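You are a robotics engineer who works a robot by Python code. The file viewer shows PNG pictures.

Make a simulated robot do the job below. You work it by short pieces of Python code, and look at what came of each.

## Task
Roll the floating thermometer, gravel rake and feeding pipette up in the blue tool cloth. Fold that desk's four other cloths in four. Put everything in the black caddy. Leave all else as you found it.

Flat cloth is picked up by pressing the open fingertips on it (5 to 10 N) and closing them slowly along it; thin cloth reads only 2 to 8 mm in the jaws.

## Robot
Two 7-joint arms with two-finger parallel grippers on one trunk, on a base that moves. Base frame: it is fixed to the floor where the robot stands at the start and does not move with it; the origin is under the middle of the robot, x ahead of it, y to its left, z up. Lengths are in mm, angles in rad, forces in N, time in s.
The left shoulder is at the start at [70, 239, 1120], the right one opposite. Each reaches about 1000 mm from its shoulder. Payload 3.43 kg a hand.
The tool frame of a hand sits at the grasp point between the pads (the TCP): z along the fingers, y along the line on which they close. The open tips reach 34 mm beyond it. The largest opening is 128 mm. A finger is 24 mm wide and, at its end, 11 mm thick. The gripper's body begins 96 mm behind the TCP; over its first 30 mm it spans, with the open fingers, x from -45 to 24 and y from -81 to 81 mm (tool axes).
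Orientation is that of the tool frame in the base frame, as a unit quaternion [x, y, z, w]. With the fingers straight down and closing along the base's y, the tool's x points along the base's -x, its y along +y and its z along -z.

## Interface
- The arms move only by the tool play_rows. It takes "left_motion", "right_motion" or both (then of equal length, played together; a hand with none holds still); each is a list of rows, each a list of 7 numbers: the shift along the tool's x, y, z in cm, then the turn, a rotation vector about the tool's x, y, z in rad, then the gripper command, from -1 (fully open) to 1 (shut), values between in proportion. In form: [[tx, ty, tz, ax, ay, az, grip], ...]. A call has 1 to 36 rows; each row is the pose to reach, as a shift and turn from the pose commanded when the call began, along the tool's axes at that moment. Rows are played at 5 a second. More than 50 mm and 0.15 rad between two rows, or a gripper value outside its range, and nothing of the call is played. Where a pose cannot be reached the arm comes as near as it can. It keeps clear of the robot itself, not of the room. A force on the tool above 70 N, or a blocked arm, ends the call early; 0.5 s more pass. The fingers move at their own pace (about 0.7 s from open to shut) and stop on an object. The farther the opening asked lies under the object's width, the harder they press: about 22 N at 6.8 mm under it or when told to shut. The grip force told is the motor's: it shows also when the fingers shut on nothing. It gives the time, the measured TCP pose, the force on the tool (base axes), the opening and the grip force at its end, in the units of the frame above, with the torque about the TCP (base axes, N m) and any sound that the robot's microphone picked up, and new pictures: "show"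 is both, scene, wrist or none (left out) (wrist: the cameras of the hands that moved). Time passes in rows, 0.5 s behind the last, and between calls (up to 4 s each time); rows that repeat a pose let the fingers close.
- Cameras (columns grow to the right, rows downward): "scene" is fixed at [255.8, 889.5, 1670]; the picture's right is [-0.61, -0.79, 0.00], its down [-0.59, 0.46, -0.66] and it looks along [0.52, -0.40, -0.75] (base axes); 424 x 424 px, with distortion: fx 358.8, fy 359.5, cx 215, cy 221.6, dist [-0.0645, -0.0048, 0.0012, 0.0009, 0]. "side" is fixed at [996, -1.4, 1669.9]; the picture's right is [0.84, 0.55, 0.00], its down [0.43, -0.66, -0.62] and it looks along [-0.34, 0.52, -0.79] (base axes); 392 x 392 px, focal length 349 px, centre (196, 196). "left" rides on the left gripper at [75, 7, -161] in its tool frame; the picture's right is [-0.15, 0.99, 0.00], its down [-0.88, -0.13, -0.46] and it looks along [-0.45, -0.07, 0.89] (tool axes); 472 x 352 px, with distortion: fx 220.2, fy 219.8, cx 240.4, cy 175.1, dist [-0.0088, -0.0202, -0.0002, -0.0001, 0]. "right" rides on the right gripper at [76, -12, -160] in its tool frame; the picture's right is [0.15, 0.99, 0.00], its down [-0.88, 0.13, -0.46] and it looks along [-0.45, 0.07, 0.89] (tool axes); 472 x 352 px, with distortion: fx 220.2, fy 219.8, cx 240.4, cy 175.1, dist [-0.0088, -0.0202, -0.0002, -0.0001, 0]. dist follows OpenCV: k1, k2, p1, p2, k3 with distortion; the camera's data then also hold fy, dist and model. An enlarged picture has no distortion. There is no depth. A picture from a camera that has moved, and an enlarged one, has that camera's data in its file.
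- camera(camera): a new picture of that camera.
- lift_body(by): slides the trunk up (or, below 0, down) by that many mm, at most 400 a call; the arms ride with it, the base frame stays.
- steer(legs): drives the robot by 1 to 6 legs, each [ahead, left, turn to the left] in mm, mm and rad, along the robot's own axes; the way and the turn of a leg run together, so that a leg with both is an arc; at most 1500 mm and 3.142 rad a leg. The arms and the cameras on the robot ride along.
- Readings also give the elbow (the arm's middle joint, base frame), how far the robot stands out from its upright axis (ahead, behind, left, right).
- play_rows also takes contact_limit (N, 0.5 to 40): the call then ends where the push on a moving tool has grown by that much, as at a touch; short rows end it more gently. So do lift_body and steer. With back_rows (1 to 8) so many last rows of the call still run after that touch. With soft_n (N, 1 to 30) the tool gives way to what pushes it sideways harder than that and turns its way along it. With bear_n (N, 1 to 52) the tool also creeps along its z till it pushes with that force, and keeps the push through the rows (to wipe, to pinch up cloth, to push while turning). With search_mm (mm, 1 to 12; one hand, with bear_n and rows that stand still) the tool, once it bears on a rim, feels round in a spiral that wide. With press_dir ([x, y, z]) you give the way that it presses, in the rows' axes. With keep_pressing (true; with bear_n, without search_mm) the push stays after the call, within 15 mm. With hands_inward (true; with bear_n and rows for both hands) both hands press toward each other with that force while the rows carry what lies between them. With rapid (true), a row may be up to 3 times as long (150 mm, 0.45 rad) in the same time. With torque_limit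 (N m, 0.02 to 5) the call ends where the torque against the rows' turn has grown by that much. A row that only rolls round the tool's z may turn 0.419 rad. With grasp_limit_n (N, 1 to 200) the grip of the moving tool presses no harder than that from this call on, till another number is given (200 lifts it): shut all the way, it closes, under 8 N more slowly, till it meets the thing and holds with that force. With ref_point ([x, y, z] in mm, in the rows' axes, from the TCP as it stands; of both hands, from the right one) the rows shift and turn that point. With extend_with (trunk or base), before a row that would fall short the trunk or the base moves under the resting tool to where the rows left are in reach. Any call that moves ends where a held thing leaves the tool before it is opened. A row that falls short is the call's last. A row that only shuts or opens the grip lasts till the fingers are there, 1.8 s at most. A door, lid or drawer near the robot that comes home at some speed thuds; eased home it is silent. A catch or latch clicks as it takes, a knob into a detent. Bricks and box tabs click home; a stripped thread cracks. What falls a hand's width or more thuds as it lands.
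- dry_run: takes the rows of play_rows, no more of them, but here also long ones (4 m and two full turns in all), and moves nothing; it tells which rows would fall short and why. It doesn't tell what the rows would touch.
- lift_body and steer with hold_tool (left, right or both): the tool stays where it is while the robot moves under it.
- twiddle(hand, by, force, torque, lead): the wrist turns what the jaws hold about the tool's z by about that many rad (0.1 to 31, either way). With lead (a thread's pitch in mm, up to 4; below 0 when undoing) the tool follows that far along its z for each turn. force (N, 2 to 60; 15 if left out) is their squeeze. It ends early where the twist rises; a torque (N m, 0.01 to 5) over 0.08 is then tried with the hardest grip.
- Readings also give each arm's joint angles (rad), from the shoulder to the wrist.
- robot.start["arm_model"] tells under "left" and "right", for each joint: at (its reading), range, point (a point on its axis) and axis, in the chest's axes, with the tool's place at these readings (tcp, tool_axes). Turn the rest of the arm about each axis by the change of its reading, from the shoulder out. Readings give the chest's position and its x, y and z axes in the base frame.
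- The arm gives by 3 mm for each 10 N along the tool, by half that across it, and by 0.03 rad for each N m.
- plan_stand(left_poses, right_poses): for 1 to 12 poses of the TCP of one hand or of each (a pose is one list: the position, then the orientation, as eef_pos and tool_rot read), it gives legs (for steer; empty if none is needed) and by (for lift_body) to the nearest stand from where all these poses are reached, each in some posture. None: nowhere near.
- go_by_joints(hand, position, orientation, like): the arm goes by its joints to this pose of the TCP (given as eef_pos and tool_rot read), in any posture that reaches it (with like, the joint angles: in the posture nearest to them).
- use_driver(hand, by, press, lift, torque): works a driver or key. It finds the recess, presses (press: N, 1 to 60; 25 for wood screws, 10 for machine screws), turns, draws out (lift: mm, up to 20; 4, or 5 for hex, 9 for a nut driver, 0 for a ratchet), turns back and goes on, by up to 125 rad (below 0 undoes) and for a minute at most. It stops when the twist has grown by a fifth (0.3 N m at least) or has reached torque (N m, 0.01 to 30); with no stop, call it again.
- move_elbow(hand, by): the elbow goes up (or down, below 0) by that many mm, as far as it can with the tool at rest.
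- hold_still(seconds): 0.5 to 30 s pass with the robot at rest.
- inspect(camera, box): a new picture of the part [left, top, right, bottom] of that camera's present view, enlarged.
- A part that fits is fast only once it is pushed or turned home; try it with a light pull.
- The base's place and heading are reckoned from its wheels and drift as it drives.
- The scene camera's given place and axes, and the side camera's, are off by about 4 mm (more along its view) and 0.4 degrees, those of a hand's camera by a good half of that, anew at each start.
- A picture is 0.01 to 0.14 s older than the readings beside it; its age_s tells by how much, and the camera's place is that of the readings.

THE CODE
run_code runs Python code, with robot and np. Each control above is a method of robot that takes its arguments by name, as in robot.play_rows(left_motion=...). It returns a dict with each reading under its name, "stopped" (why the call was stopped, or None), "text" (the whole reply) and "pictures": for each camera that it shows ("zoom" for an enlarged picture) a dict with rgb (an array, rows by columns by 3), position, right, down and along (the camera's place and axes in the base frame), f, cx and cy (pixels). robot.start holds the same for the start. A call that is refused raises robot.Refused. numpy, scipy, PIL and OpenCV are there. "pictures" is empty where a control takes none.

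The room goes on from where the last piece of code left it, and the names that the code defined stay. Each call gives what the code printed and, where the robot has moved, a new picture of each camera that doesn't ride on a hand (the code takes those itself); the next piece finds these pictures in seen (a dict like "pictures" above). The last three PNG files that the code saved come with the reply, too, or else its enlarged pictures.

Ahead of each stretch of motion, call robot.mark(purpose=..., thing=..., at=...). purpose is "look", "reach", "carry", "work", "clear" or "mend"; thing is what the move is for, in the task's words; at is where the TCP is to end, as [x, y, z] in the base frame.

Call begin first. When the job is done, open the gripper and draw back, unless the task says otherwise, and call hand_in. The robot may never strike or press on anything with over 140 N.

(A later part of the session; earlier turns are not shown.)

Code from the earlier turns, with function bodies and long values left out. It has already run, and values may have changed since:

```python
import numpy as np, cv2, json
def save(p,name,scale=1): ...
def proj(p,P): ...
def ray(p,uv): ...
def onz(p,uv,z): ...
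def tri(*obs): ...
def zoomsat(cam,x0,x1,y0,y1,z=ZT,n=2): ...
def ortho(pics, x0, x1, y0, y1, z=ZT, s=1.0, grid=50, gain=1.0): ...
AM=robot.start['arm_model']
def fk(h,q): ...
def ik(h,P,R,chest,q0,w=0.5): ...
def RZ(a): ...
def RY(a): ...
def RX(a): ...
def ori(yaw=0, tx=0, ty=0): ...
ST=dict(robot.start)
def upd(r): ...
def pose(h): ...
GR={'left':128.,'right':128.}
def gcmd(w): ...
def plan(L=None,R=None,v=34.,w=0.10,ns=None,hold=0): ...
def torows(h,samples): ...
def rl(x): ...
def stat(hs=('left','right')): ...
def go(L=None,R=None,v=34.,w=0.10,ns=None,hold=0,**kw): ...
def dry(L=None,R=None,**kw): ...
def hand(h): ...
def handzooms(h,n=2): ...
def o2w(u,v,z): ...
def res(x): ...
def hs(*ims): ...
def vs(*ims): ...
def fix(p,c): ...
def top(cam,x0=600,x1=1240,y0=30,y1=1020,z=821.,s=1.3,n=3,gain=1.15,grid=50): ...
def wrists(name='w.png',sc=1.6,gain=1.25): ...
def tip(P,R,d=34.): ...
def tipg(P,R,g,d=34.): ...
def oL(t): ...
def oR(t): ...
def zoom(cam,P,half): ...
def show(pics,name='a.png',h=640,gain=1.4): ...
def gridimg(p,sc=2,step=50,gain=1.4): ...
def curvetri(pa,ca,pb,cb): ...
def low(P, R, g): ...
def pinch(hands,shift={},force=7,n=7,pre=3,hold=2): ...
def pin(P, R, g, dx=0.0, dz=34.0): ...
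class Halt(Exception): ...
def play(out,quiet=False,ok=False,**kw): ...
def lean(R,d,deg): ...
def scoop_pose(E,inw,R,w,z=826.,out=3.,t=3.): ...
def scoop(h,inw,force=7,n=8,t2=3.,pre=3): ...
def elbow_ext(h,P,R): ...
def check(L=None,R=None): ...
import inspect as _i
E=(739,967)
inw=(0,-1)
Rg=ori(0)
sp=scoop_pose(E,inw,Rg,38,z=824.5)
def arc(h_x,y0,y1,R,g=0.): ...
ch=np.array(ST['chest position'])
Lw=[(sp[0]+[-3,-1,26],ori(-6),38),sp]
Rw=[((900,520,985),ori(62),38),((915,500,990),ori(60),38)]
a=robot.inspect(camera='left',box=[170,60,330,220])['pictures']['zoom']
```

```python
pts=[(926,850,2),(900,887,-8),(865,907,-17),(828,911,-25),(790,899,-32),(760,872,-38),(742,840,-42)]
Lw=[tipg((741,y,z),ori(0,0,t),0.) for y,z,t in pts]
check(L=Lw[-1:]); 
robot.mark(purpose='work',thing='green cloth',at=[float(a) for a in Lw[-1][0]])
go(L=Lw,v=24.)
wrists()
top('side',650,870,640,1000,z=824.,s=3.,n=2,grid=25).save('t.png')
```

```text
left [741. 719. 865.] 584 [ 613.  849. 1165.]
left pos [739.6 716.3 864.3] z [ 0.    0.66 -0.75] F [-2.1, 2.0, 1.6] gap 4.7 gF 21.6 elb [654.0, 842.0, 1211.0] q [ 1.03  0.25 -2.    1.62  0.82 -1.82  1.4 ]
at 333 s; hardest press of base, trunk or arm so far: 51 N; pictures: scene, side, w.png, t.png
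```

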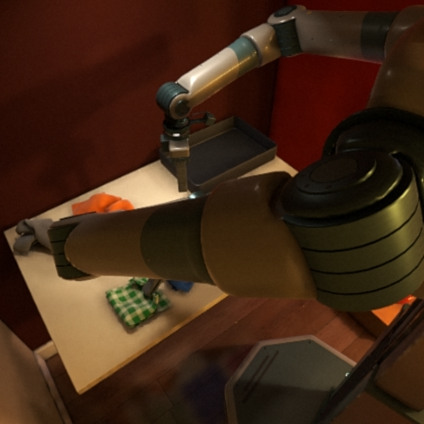

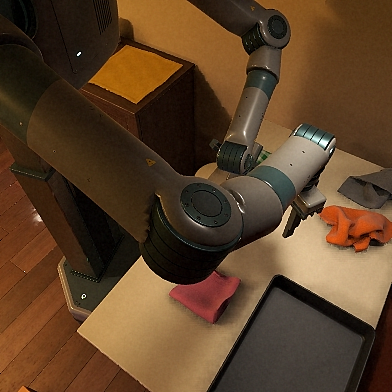

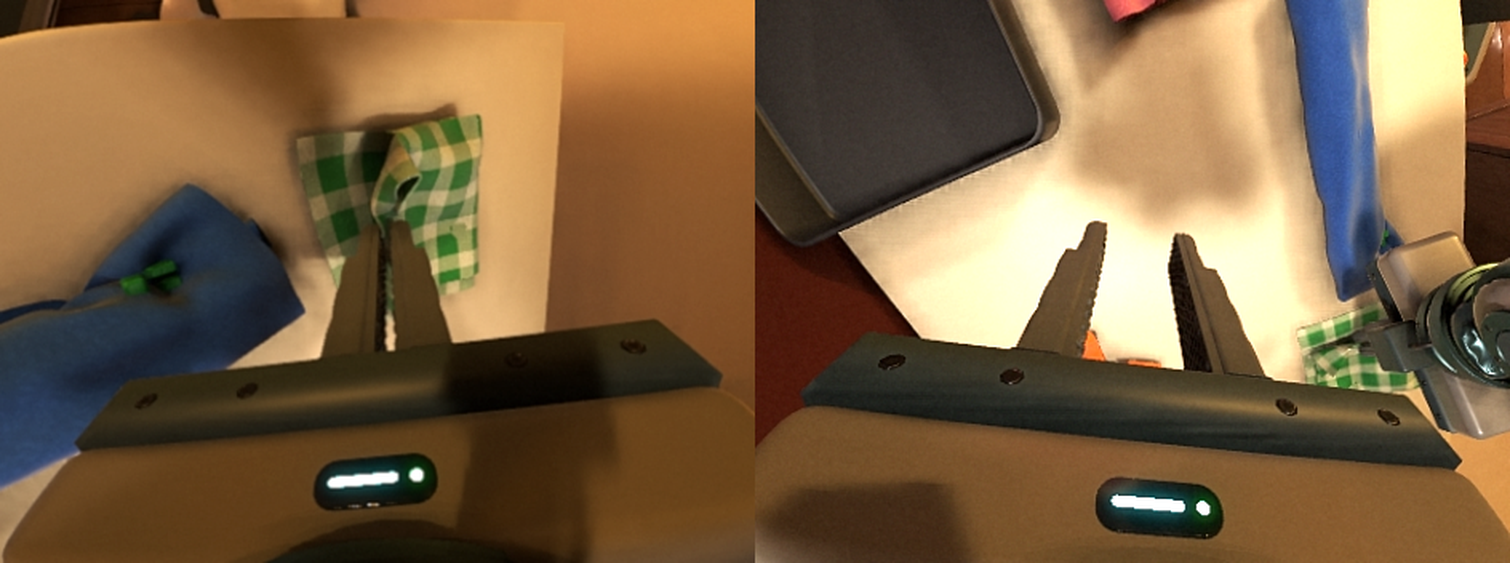

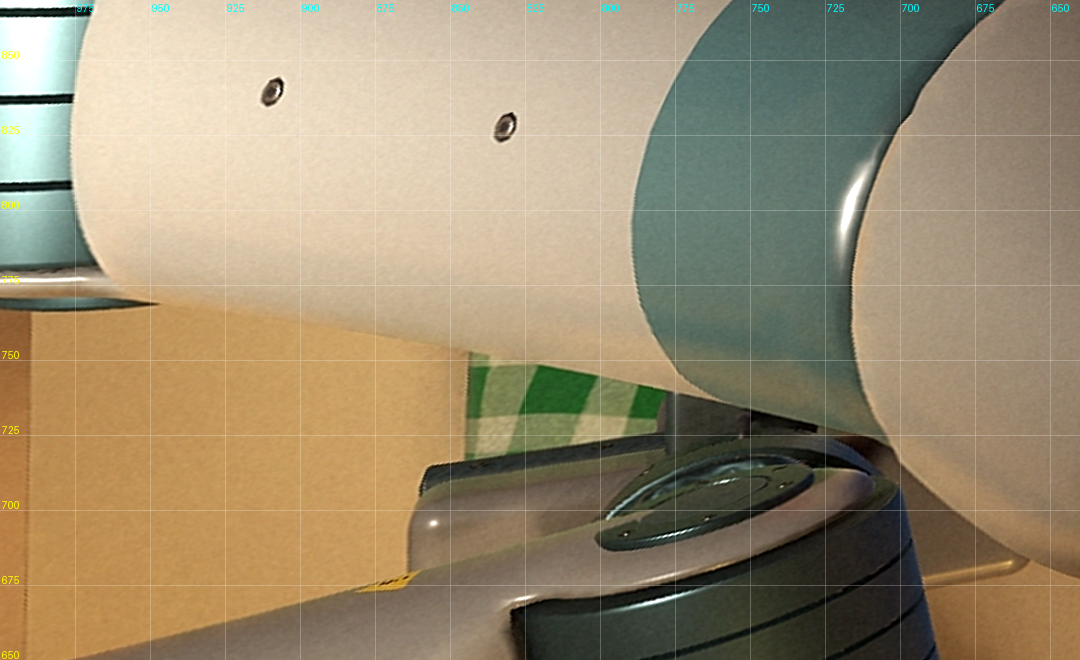

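```python
a=robot.inspect(camera='left',box=[165,50,325,210])['pictures']['zoom']
b=zoom('scene',(740,770,830),26)
c=robot.inspect(camera='right',box=[325,175,415,265])['pictures']['zoom']
show([a,b,c],'a.png',h=560,gain=1.6)
hs(ortho([a],650,850,680,880,824.,3.,gain=1.5,grid=25),ortho([b],650,850,680,880,824.,3.,gain=1.7,grid=25)).save('t.png')
```

```text
at 333 s; hardest press of base, trunk or arm so far: 51 N; pictures: t.png
```

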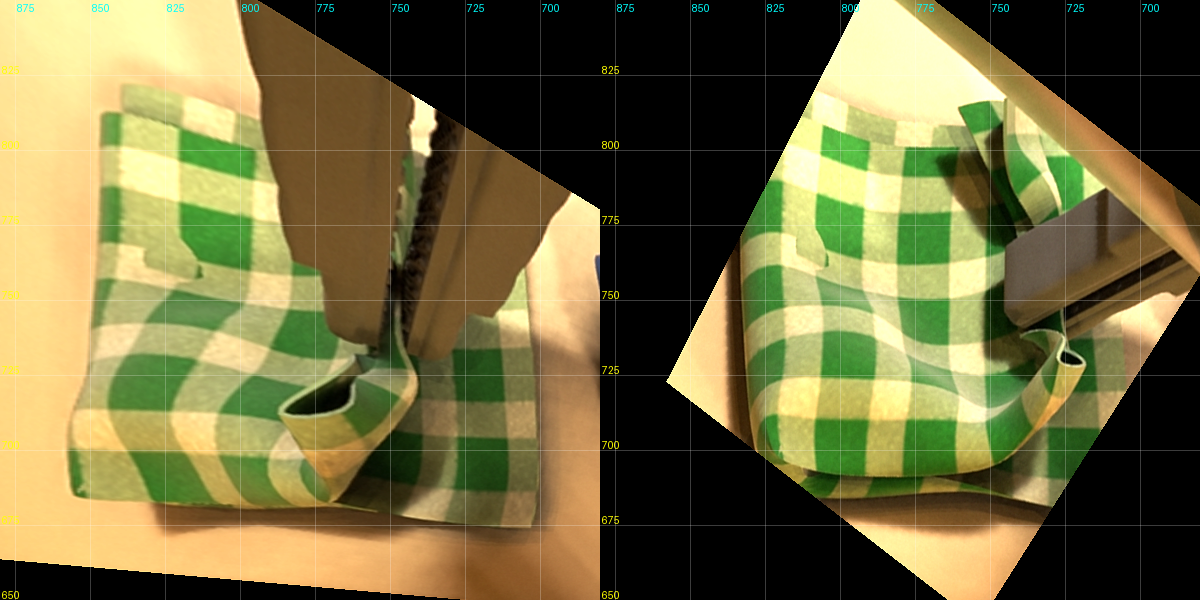

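```python
pts=[(740,840,-42,16),(730,837,-33,18),(717,833,-22,18),(706,833,-14,18),(704,860,-10,22),(712,915,-5,30)]
Lw=[tipg((741,y,z),ori(0,0,t),g) for y,z,t,g in pts]
robot.mark(purpose='clear',thing='green cloth',at=[float(a) for a in Lw[-1][0]])
go(L=Lw,v=24.,ns=[3,2,2,2,2,3],ok=True)
a=robot.inspect(camera='left',box=[190,100,370,280])['pictures']['zoom']
b=zoom('scene',(740,770,830),28)
show([a,b],'a.png',h=700,gain=1.6)
```

```text
left pos [740.1 710.2 948.5] z [ 0.    0.09 -1.  ] F [-2.5, 0.7, 0.0] gap 30.4 gF 0.1 elb [592.0, 978.0, 1281.0] q [ 1.15  0.62 -1.76  1.99  1.02 -1.42  1.22]
at 337 s; hardest press of base, trunk or arm so far: 51 N; pictures: scene, side, a.png
```

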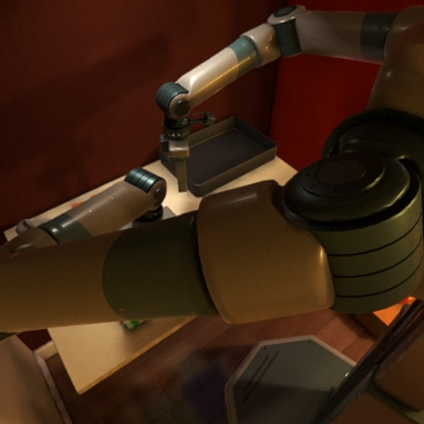

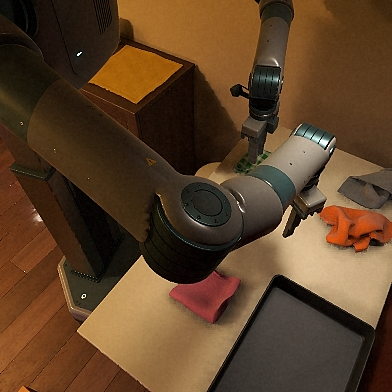

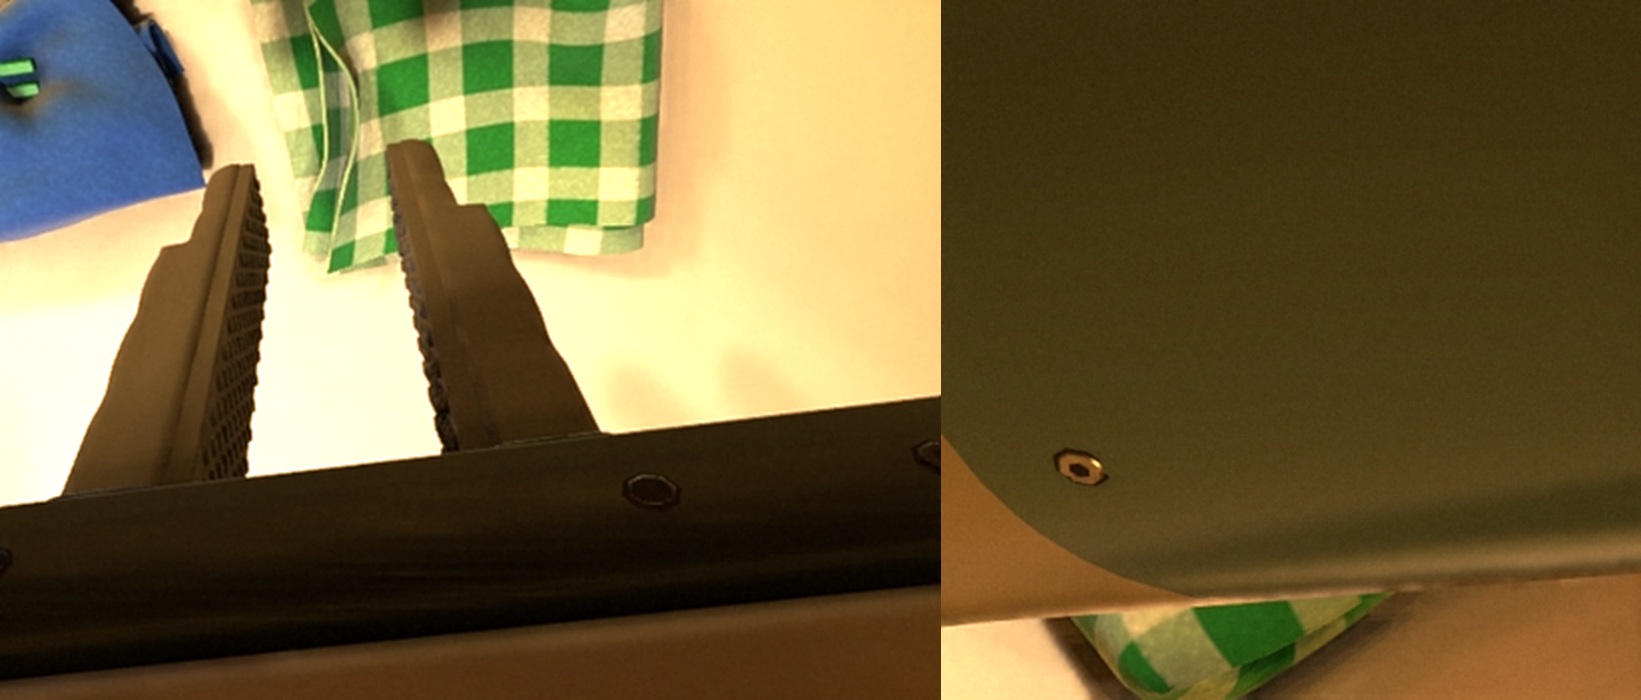

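```python
a=robot.inspect(camera='left',box=[180,40,360,220])['pictures']['zoom']
c=robot.inspect(camera='right',box=[325,175,415,265])['pictures']['zoom']
show([a,c],'a.png',h=700,gain=1.25)
hs(ortho([a],650,850,670,870,827.,3.,gain=1.2,grid=25),ortho([c],650,850,670,870,827.,3.,gain=1.2,grid=25)).save('t.png')
```

```text
at 337 s; hardest press of base, trunk or arm so far: 51 N; pictures: a.png, t.png
```

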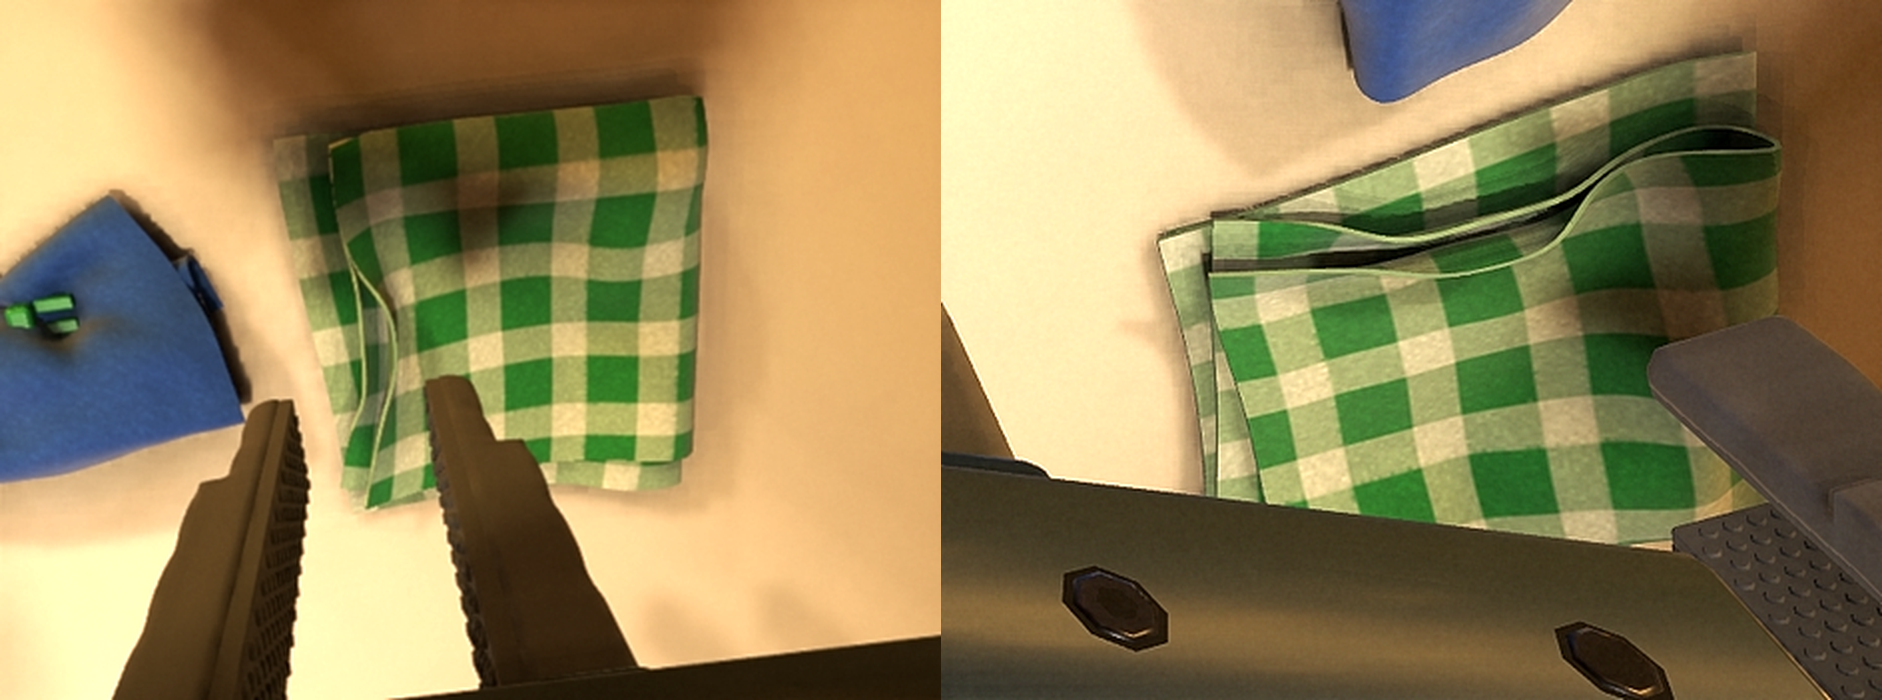

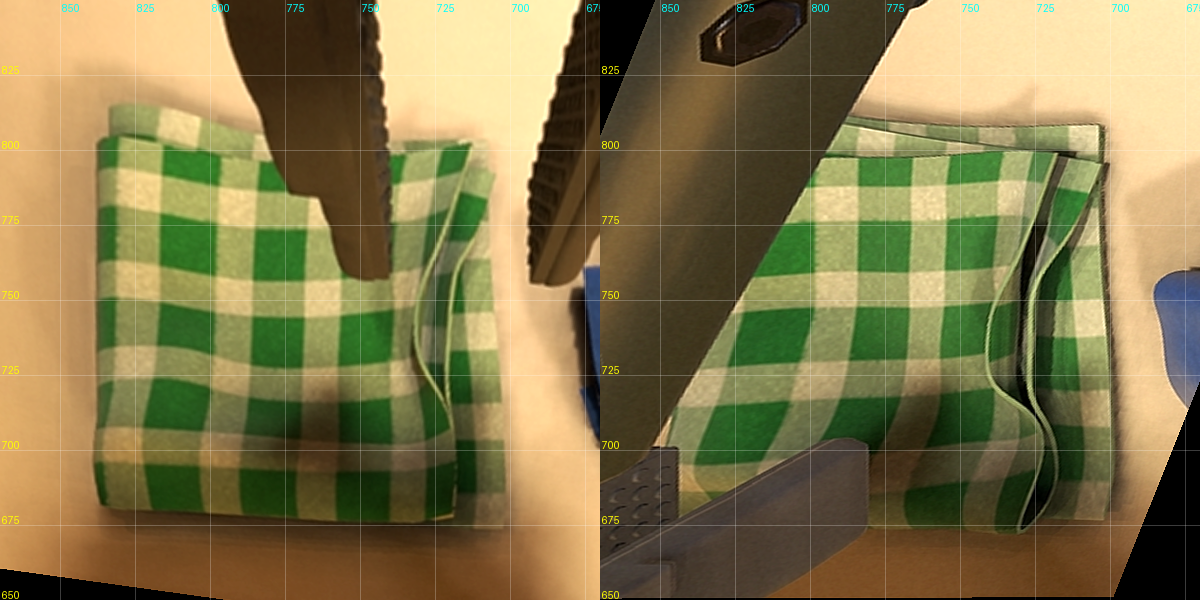

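```python
print(AM['left']['point'][1],AM['right']['point'][1])
sd=fix(robot.camera(camera='side')['pictures']['side'],'side')
sc=fix(robot.camera(camera='scene')['pictures']['scene'],'scene')
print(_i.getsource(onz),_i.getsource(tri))
for z in (150,200,250,300): print(z,np.round(onz(sd,100,278,z)),np.round(onz(sd,124,238,z)),np.round(onz(sd,70,272,z)))
a=robot.inspect(camera='side',box=[0,120,200,320])['pictures']['zoom']; show([a],'a.png',h=800,gain=2.2)
```

```text
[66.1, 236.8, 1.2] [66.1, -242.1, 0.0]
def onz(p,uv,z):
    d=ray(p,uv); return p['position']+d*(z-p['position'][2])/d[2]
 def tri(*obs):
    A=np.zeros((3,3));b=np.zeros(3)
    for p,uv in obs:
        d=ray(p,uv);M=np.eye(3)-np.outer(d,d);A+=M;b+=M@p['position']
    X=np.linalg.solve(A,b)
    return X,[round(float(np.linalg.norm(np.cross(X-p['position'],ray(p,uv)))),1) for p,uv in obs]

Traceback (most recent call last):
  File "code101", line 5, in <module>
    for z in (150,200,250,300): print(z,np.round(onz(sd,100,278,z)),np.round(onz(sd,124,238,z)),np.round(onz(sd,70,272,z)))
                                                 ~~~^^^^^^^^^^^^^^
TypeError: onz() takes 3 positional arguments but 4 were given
at 337 s; hardest press of base, trunk or arm so far: 51 N; pictures: none, as the robot has not moved
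```

```python
for z in (150,200,250,300): print(z,np.round(onz(sd,(100,278),z)),np.round(onz(sd,(124,238),z)),np.round(onz(sd,(70,272),z)))
a=robot.inspect(camera='side',box=[0,120,200,320])['pictures']['zoom']; show([a],'a.png',h=800,gain=2.2)
```

```text
150 [237. 339. 150.] [189. 566. 150.] [ 97. 284. 150.]
200 [262. 328. 200.] [216. 548. 200.] [126. 275. 200.]
250 [287. 317. 250.] [243. 529. 250.] [156. 265. 250.]
300 [312. 306. 300.] [269. 511. 300.] [186. 256. 300.]
at 337 s; hardest press of base, trunk or arm so far: 51 N; pictures: a.png
```

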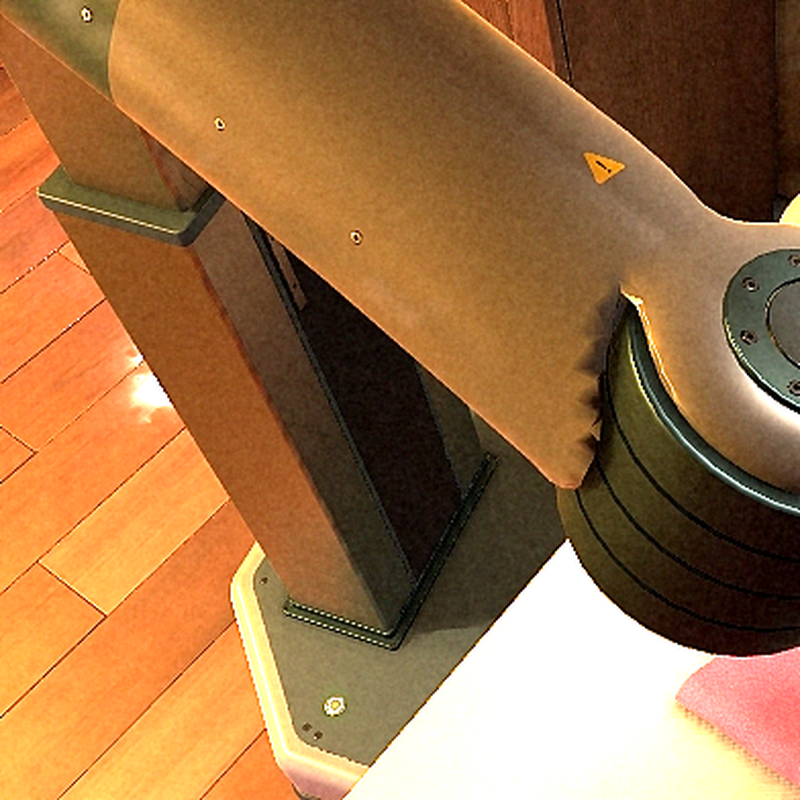

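```python
robot.mark(purpose='reach',thing='orange cloth',at=[913.,683.,948.])
r=upd(robot.steer(legs=[[136.,28.,-0.174]])); print(r['stopped'], ST['robot x, y, heading'], ST['chest position']); stat()
wrists()
top('side',620,1220,400,1010,s=1.5).save('t.png')
```

```text
None [448.1, 476.4, 0.089] [455.9, 479.3, 1437.0]
left pos [910.3 684.9 948.8] z [ 0.02  0.09 -1.  ] F [-2.0, 0.9, 0.6] gap 30.4 gF 0.0 elb [810.0, 974.0, 1281.0] q [ 1.15  0.62 -1.76  1.99  1.02 -1.42  1.22]
right pos [1046.7  447.7  989.6] z [-0.  0. -1.] F [-1.1, -0.3, -0.9] gap 37.8 gF 0.1 elb [943.0, 140.0, 1329.0] q [ 1.32  0.41 -1.77  1.62  1.31 -1.29  0.48]
at 339 s; hardest press of base, trunk or arm so far: 51 N; pictures: scene, side, w.png, t.png
```

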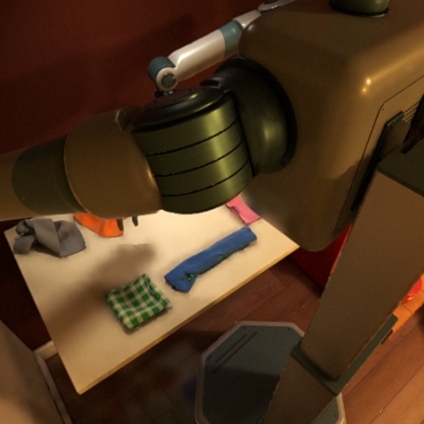

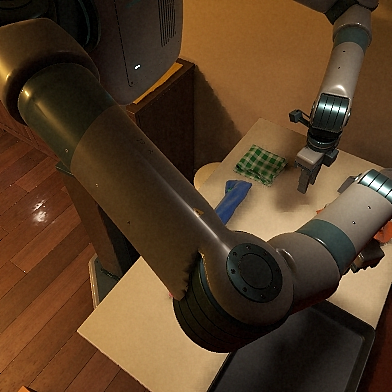

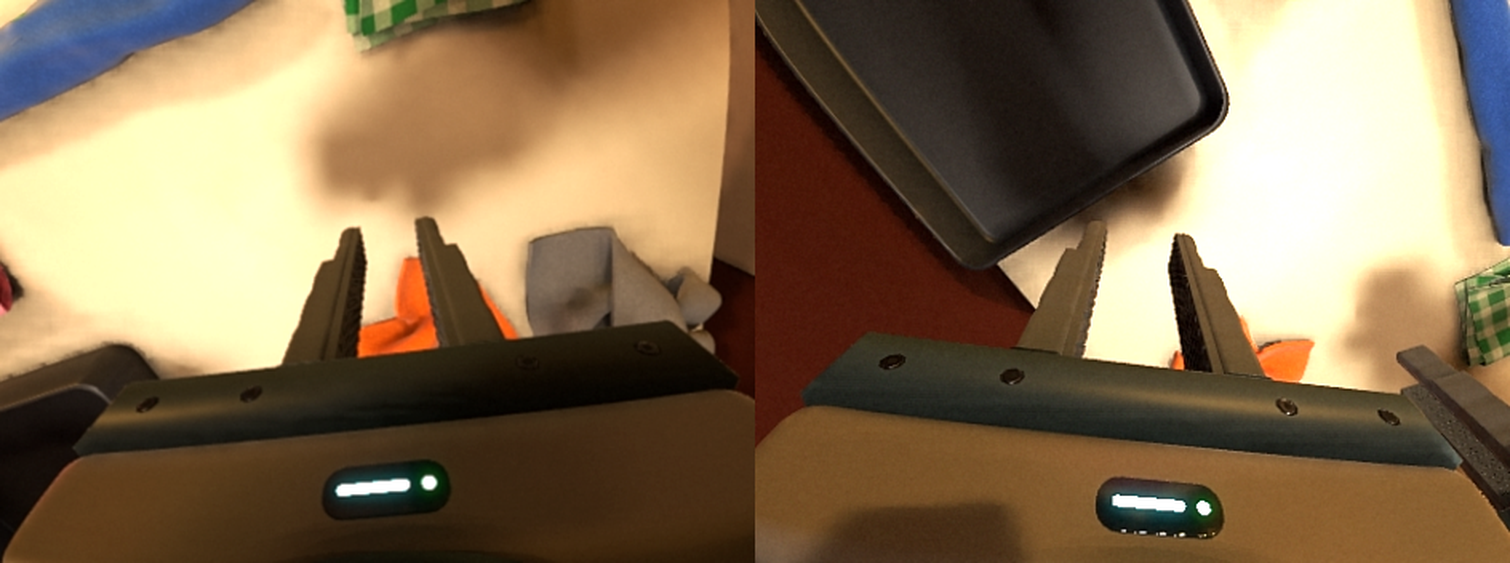

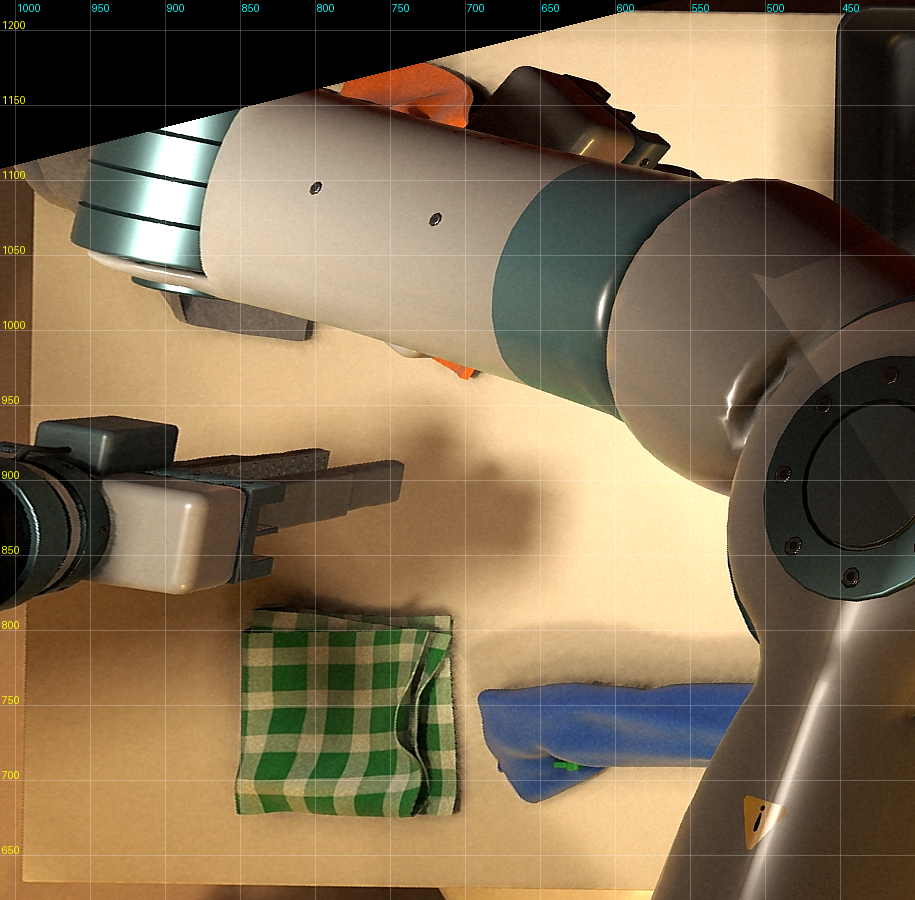

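```python
def edge_R(inw,cam,tilt=0.):
    """closing along inw, camera toward the side nearest to cam; leans toward the camera side by tilt"""
    inw=np.array(inw,float); inw/=np.linalg.norm(inw)
    c=np.array([-inw[1],inw[0]]); c=c*np.sign(c@np.array(cam,float))
    yaw=np.degrees(np.arctan2(-c[1],-c[0]))
    return lean(ori(yaw),[c[0],c[1],0],tilt)
iB=np.array([-0.26,-0.97]); iA=np.array([0.85,-0.53])
RB=edge_R(iB,(-1,0),7); RA=edge_R(iA,(0,-1),7)
hB=scoop_pose((1172,774),iB,RB,36,z=868); hA=scoop_pose((976,707),iA,RA,36,z=868)
Lw=[((1080,742,955),RB,36),(hB[0]+[-8,0,22],hB[1],36),hB]
Rw=[((1015,510,975),RA,36),((990,630,940),RA,36),hA]
check(Lw,Rw); dry(Lw,Rw)
robot.mark(purpose='reach',thing='orange cloth',at=[float(a) for a in hB[0]])
go(Lw,Rw)
wrists()
```

```text
left [1080  742  955] 605 [ 819.  971. 1294.]
left [1157.  762.  924.] 693 [ 850.  919. 1283.]
left [1165.  762.  902.] 709 [ 854.  901. 1271.]
right [1015  510  975] 565 [ 920.  159. 1249.]
right [990 630 940] 622 [ 909.  276. 1214.]
right [985. 696. 902.] 673 [ 879.  355. 1194.]
dry 13 every row is in reach
left pos [1164.9  762.3  901.4] z [ 0.1  -0.08 -0.99] F [-2.6, 1.2, 0.5] gap 35.3 gF 0.0 elb [850.0, 906.0, 1271.0] q [ 1.14  0.44 -1.6   1.    1.36 -1.06  0.25]
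right pos [985.7 696.7 900.7] z [ 0.11  0.07 -0.99] F [-0.8, -0.6, -1.0] gap 36.9 gF 0.0 elb [911.0, 363.0, 1253.0] q [ 1.13 -0.12 -1.82  1.2   1.1  -1.18  0.55]
at 342 s; hardest press of base, trunk or arm so far: 51 N; pictures: scene, side, w.png
```

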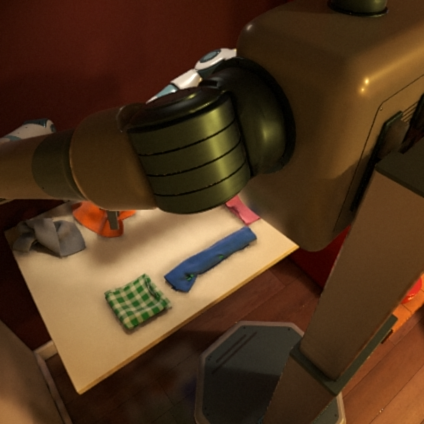

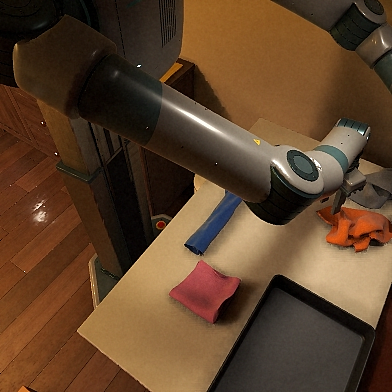

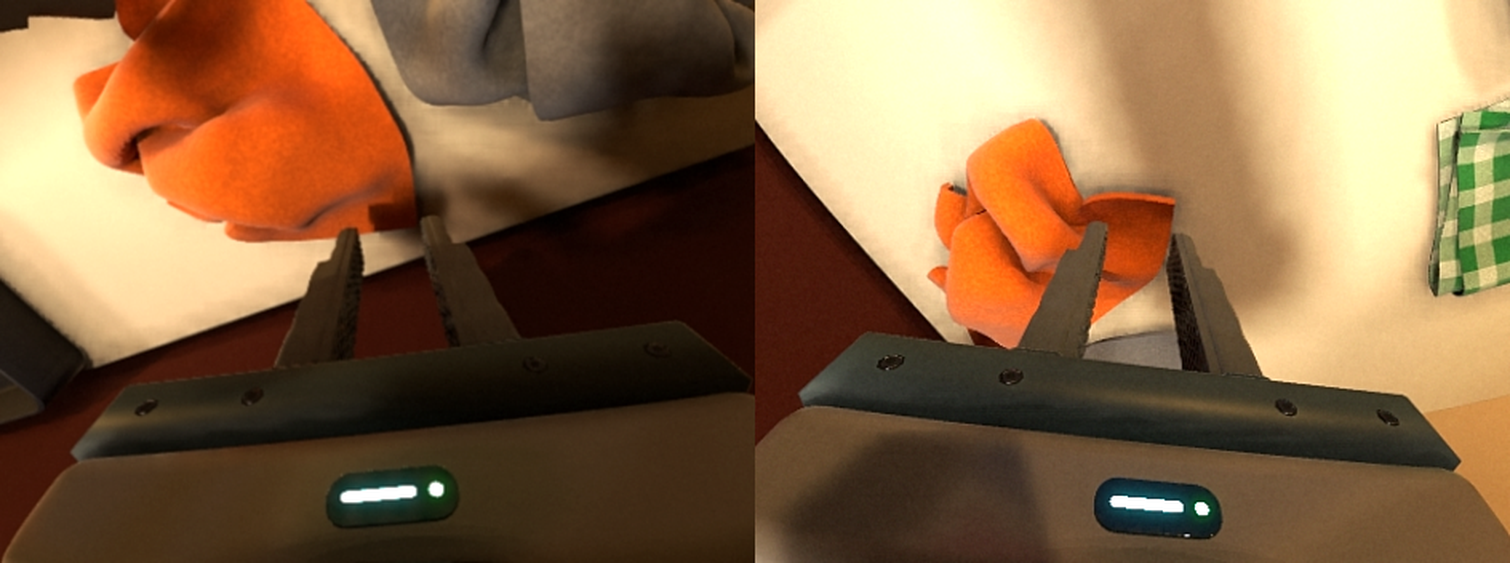

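```python
a=robot.inspect(camera='left',box=[170,60,310,200])['pictures']['zoom']
b=robot.inspect(camera='right',box=[170,80,310,220])['pictures']['zoom']
show([a,b],'a.png',h=700,gain=1.5)
hs(ortho([a],1100,1220,700,820,824.,5.,gain=1.8,grid=10),ortho([b],940,1060,640,760,826.,5.,gain=1.2,grid=10)).save('t.png')
```

```text
at 342 s; hardest press of base, trunk or arm so far: 51 N; pictures: a.png, t.png
```

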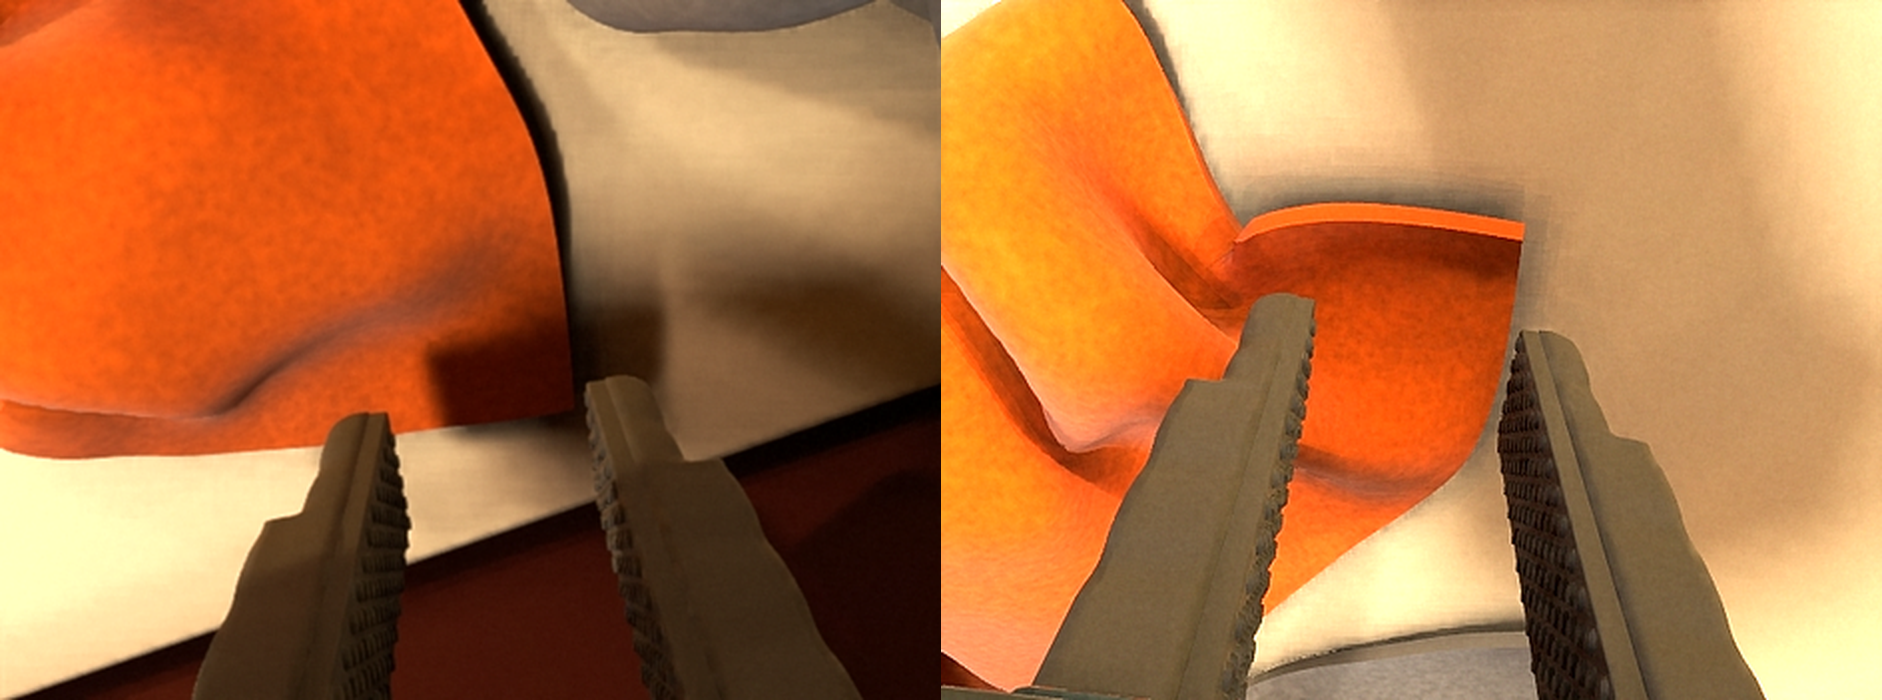

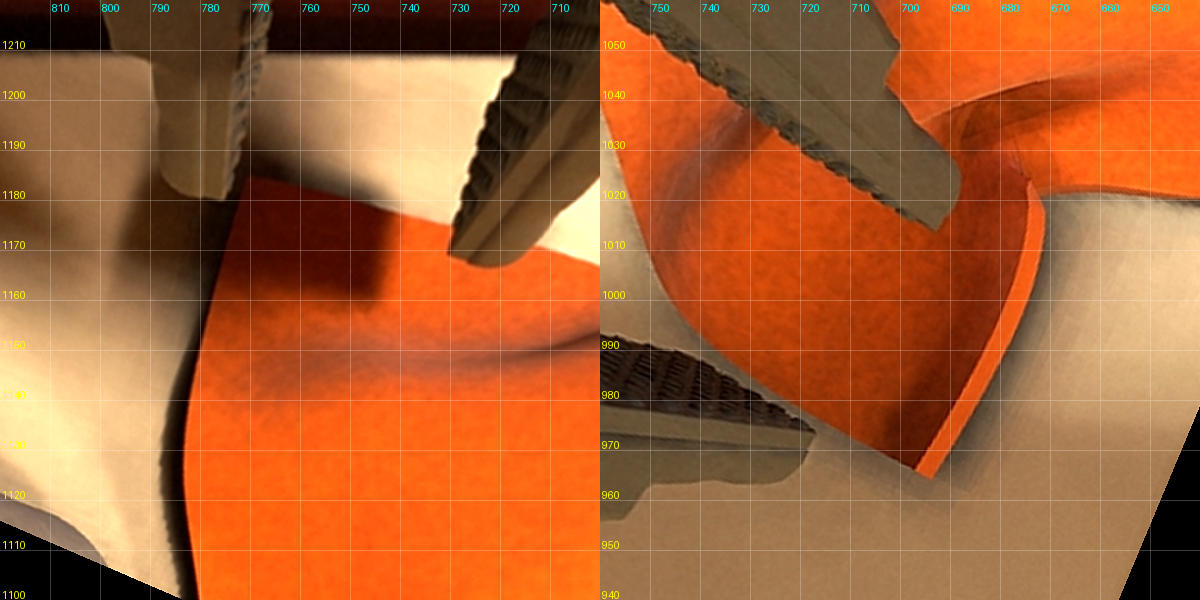

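```python
def scoop2(d,force=7,n=8,t2=3.,pre=3,hold=3,**kw):
    out={}
    for h,inw in d.items():
        inw=np.array([inw[0],inw[1],0.]); inw/=np.linalg.norm(inw)
        p,R=pose(h); g=GR[h]; c=p+34*R[:,2]; s_=[(p,R,g)]*pre
        for i in range(n):
            f=(i+1)/n; Rn=lean(R,-inw,t2*f*f); s_.append((c+inw*(g/2-2)*f-34*Rn[:,2],Rn,g*(1-f)))
        out[h]=s_+[s_[-1]]*hold
    return play(out,bear_n=force,**kw)
iA=np.array([0.87,-0.49]); RB=edge_R(iB,(-1,0),4); RA=edge_R(iA,(0,-1),3)
gB=scoop_pose((1170,775),iB,RB,35,z=826); gA=scoop_pose((975,713),iA,RA,35,z=826)
robot.mark(purpose='reach',thing='orange cloth',at=[float(a) for a in gB[0]])
go([gB],[gA],v=15.,quiet=True)
scoop2({'left':iB,'right':iA})
a=robot.inspect(camera='left',box=[170,70,310,210])['pictures']['zoom']
b=robot.inspect(camera='right',box=[170,70,310,210])['pictures']['zoom']
show([a,b],'a.png',h=700,gain=1.5)
```

```text
left pos [1162.3  751.6  858.1] z [ 0.04 -0.12 -0.99] F [-1.2, 3.3, 6.3] gap 4.7 gF 22.1 elb [856.0, 860.0, 1241.0] q [ 1.08  0.32 -1.54  0.75  1.44 -1.06  0.07]
right pos [996.1 700.  856.8] z [ 0.12 -0.   -0.99] F [-3.0, 1.4, 6.3] gap 4.7 gF 22.4 elb [885.0, 400.0, 1231.0] q [ 1.07 -0.22 -1.84  0.96  1.1  -1.17  0.4 ]
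at 346 s; hardest press of base, trunk or arm so far: 51 N; pictures: scene, side, a.png
```

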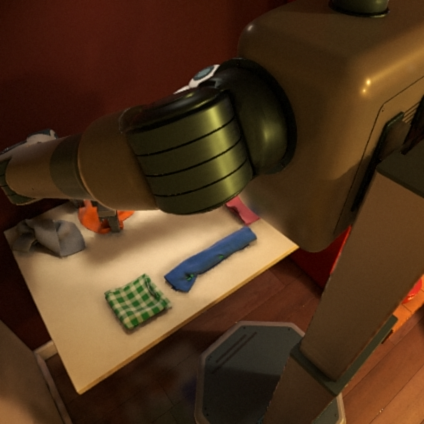

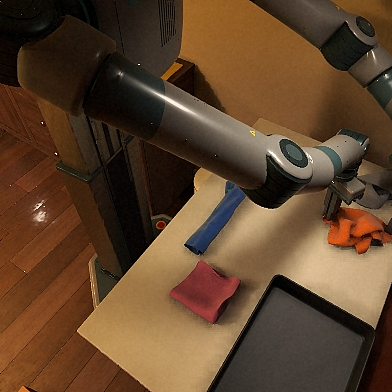

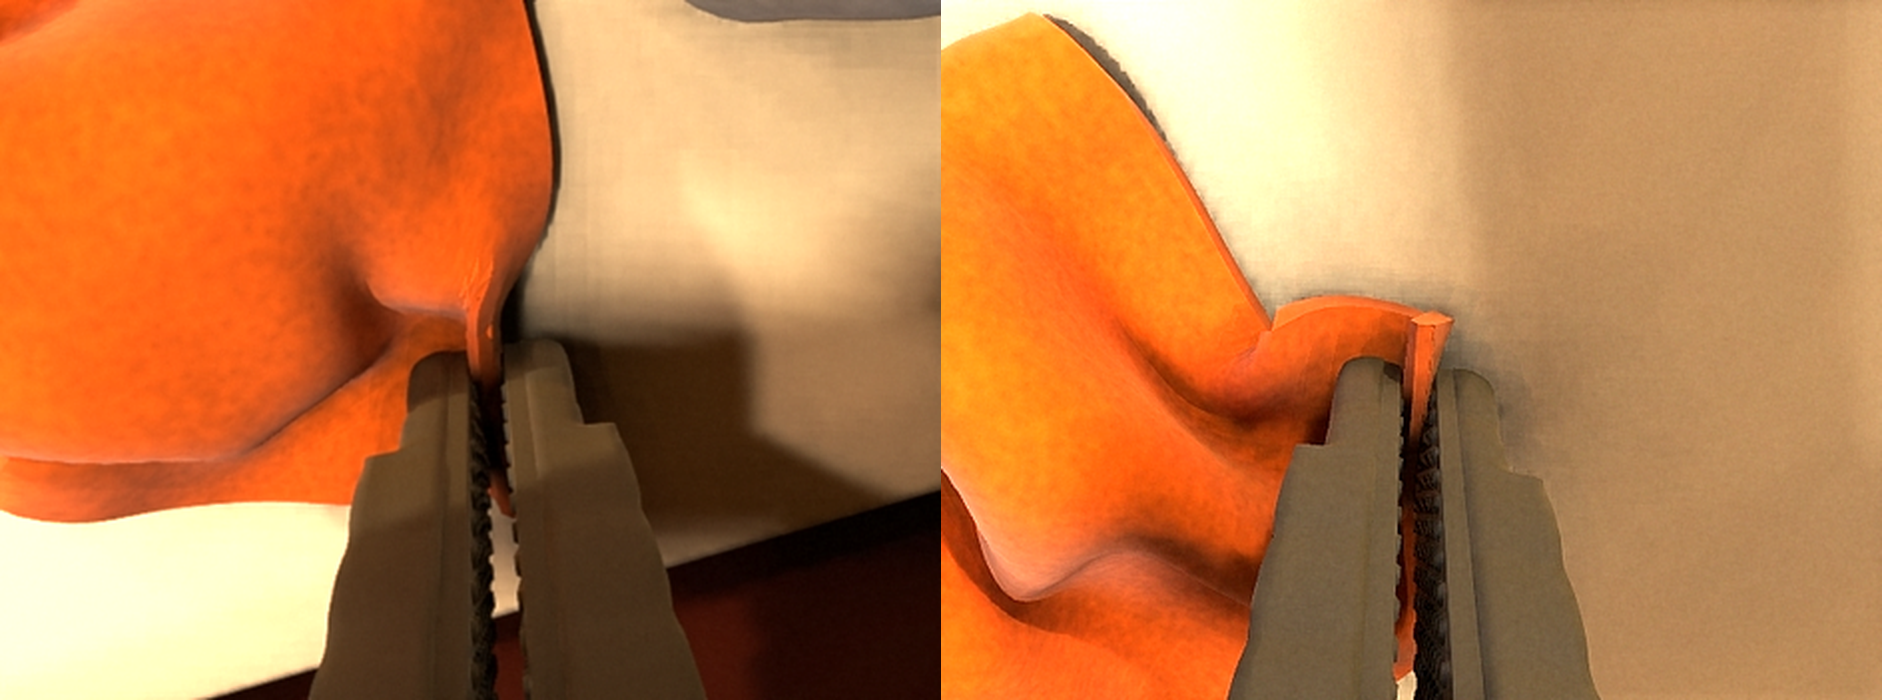

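```python
def pair(mid,phi,d,z,RL,RR,g=0.):
    u=np.array([np.cos(np.radians(phi)),np.sin(np.radians(phi)),0.]); m=np.array([mid[0],mid[1],z])
    return tipg(m+u*d/2,RL,g),tipg(m-u*d/2,RR,g)
K=[pair((1075,718),21,184,858,ori(-8),ori(59)),
   pair((1063,698),31,207,930,ori(14),ori(60)),
   pair((1035,638),60,217,1035,ori(56),ori(74)),
   pair((1000,572),90,220,1100,ori(90),ori(90))]
Lw=[k[0] for k in K]; Rw=[k[1] for k in K]
check(Lw,Rw); r=dry(Lw,Rw)
if 'every row' in r['text']:
    robot.mark(purpose='work',thing='orange cloth',at=[float(a) for a in Lw[-1][0]])
    go(Lw,Rw,v=30.)
    wrists()
```

```text
left [1161.  751.  892.] 730 [ 870.  856. 1265.]
left [1152.  751.  964.] 694 [ 867.  902. 1304.]
left [1089.  732. 1069.] 604 [ 848.  963. 1360.]
left [1000.  682. 1134.] 506 [ 841.  980. 1392.]
right [989. 685. 892.] 699 [ 879.  374. 1204.]
right [974. 645. 964.] 634 [ 914.  314. 1233.]
right [ 981.  544. 1069.] 547 [ 952.  207. 1314.]
right [1000.  462. 1134.] 511 [ 951.  127. 1377.]
dry 20 every row is in reach
left pos [ 998.9  680.  1131.1] z [ 0. -0. -1.] F [-5.0, 0.7, 0.8] gap 4.7 gF 21.3 elb [835.0, 979.0, 1358.0] q [ 1.34  0.63 -1.44  1.92  1.39 -1.62  2.75]
right pos [ 999.4  460.4 1131.3] z [ 0.    0.01 -1.  ] F [-0.2, 2.5, -0.8] gap 4.7 gF 22.5 elb [951.0, 124.0, 1400.0] q [ 1.49  0.45 -1.64  1.9   1.46 -1.48 -0.02]
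at 352 s; hardest press of base, trunk or arm so far: 51 N; pictures: scene, side, w.png
```

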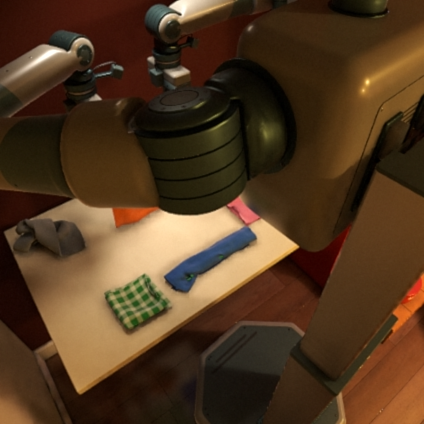

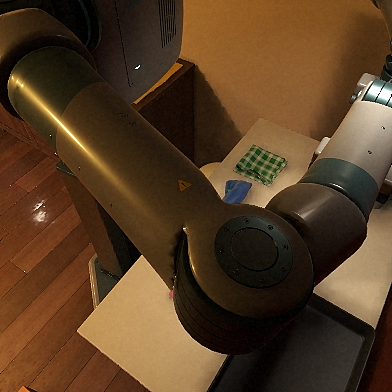

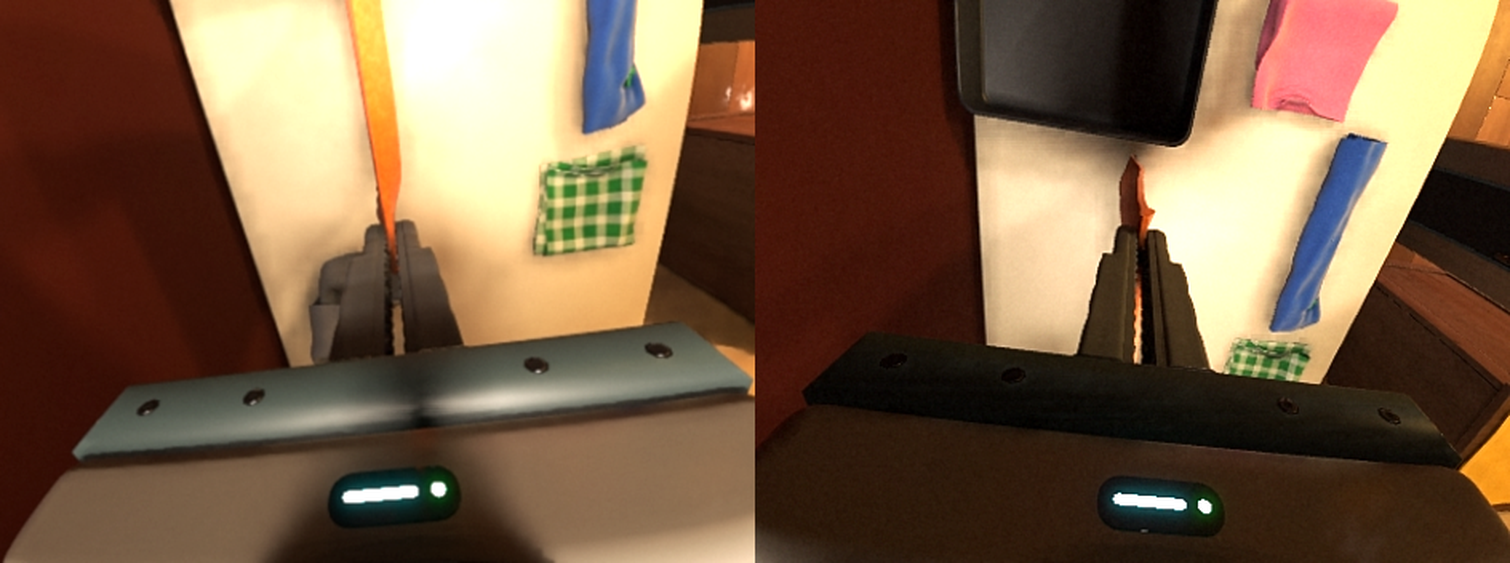

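```python
a=zoom('scene',(1000,620,880),40)
b=robot.inspect(camera='right',box=[190,70,290,170])['pictures']['zoom']
c=robot.inspect(camera='left',box=[170,0,330,160])['pictures']['zoom']
show([a,b,c],'a.png',h=600,gain=1.3)
for z in (840,860,880): print(z,proj(a,np.array([1000,698,z])),proj(a,np.array([1000,600,z])))
print(a['rgb'].shape)
```

```text
840 [[107.903 321.969]] [[254.547 246.301]]
860 [[100.615 299.331]] [[249.496 223.444]]
880 [[ 93.119 276.051]] [[244.306 199.961]]
(424, 424, 3)
at 355 s; hardest press of base, trunk or arm so far: 51 N; pictures: none, as the robot has not moved
```

View a.png

```text
The path a.png is not an absolute path, it should start with `/`. Maybe you meant /a.png?
```

```python
show([a,b,c],'b.png',h=600,gain=1.3)
```

```text
at 355 s; hardest press of base, trunk or arm so far: 51 N; pictures: none, as the robot has not moved
```

```python
a=zoom('scene',(1000,620,880),40)
b=robot.inspect(camera='right',box=[190,70,290,170])['pictures']['zoom']
c=robot.inspect(camera='left',box=[170,0,330,160])['pictures']['zoom']
show([a,b,c],'c.png',h=500,gain=1.3)
```

```text
at 355 s; hardest press of base, trunk or arm so far: 51 N; pictures: c.png
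```

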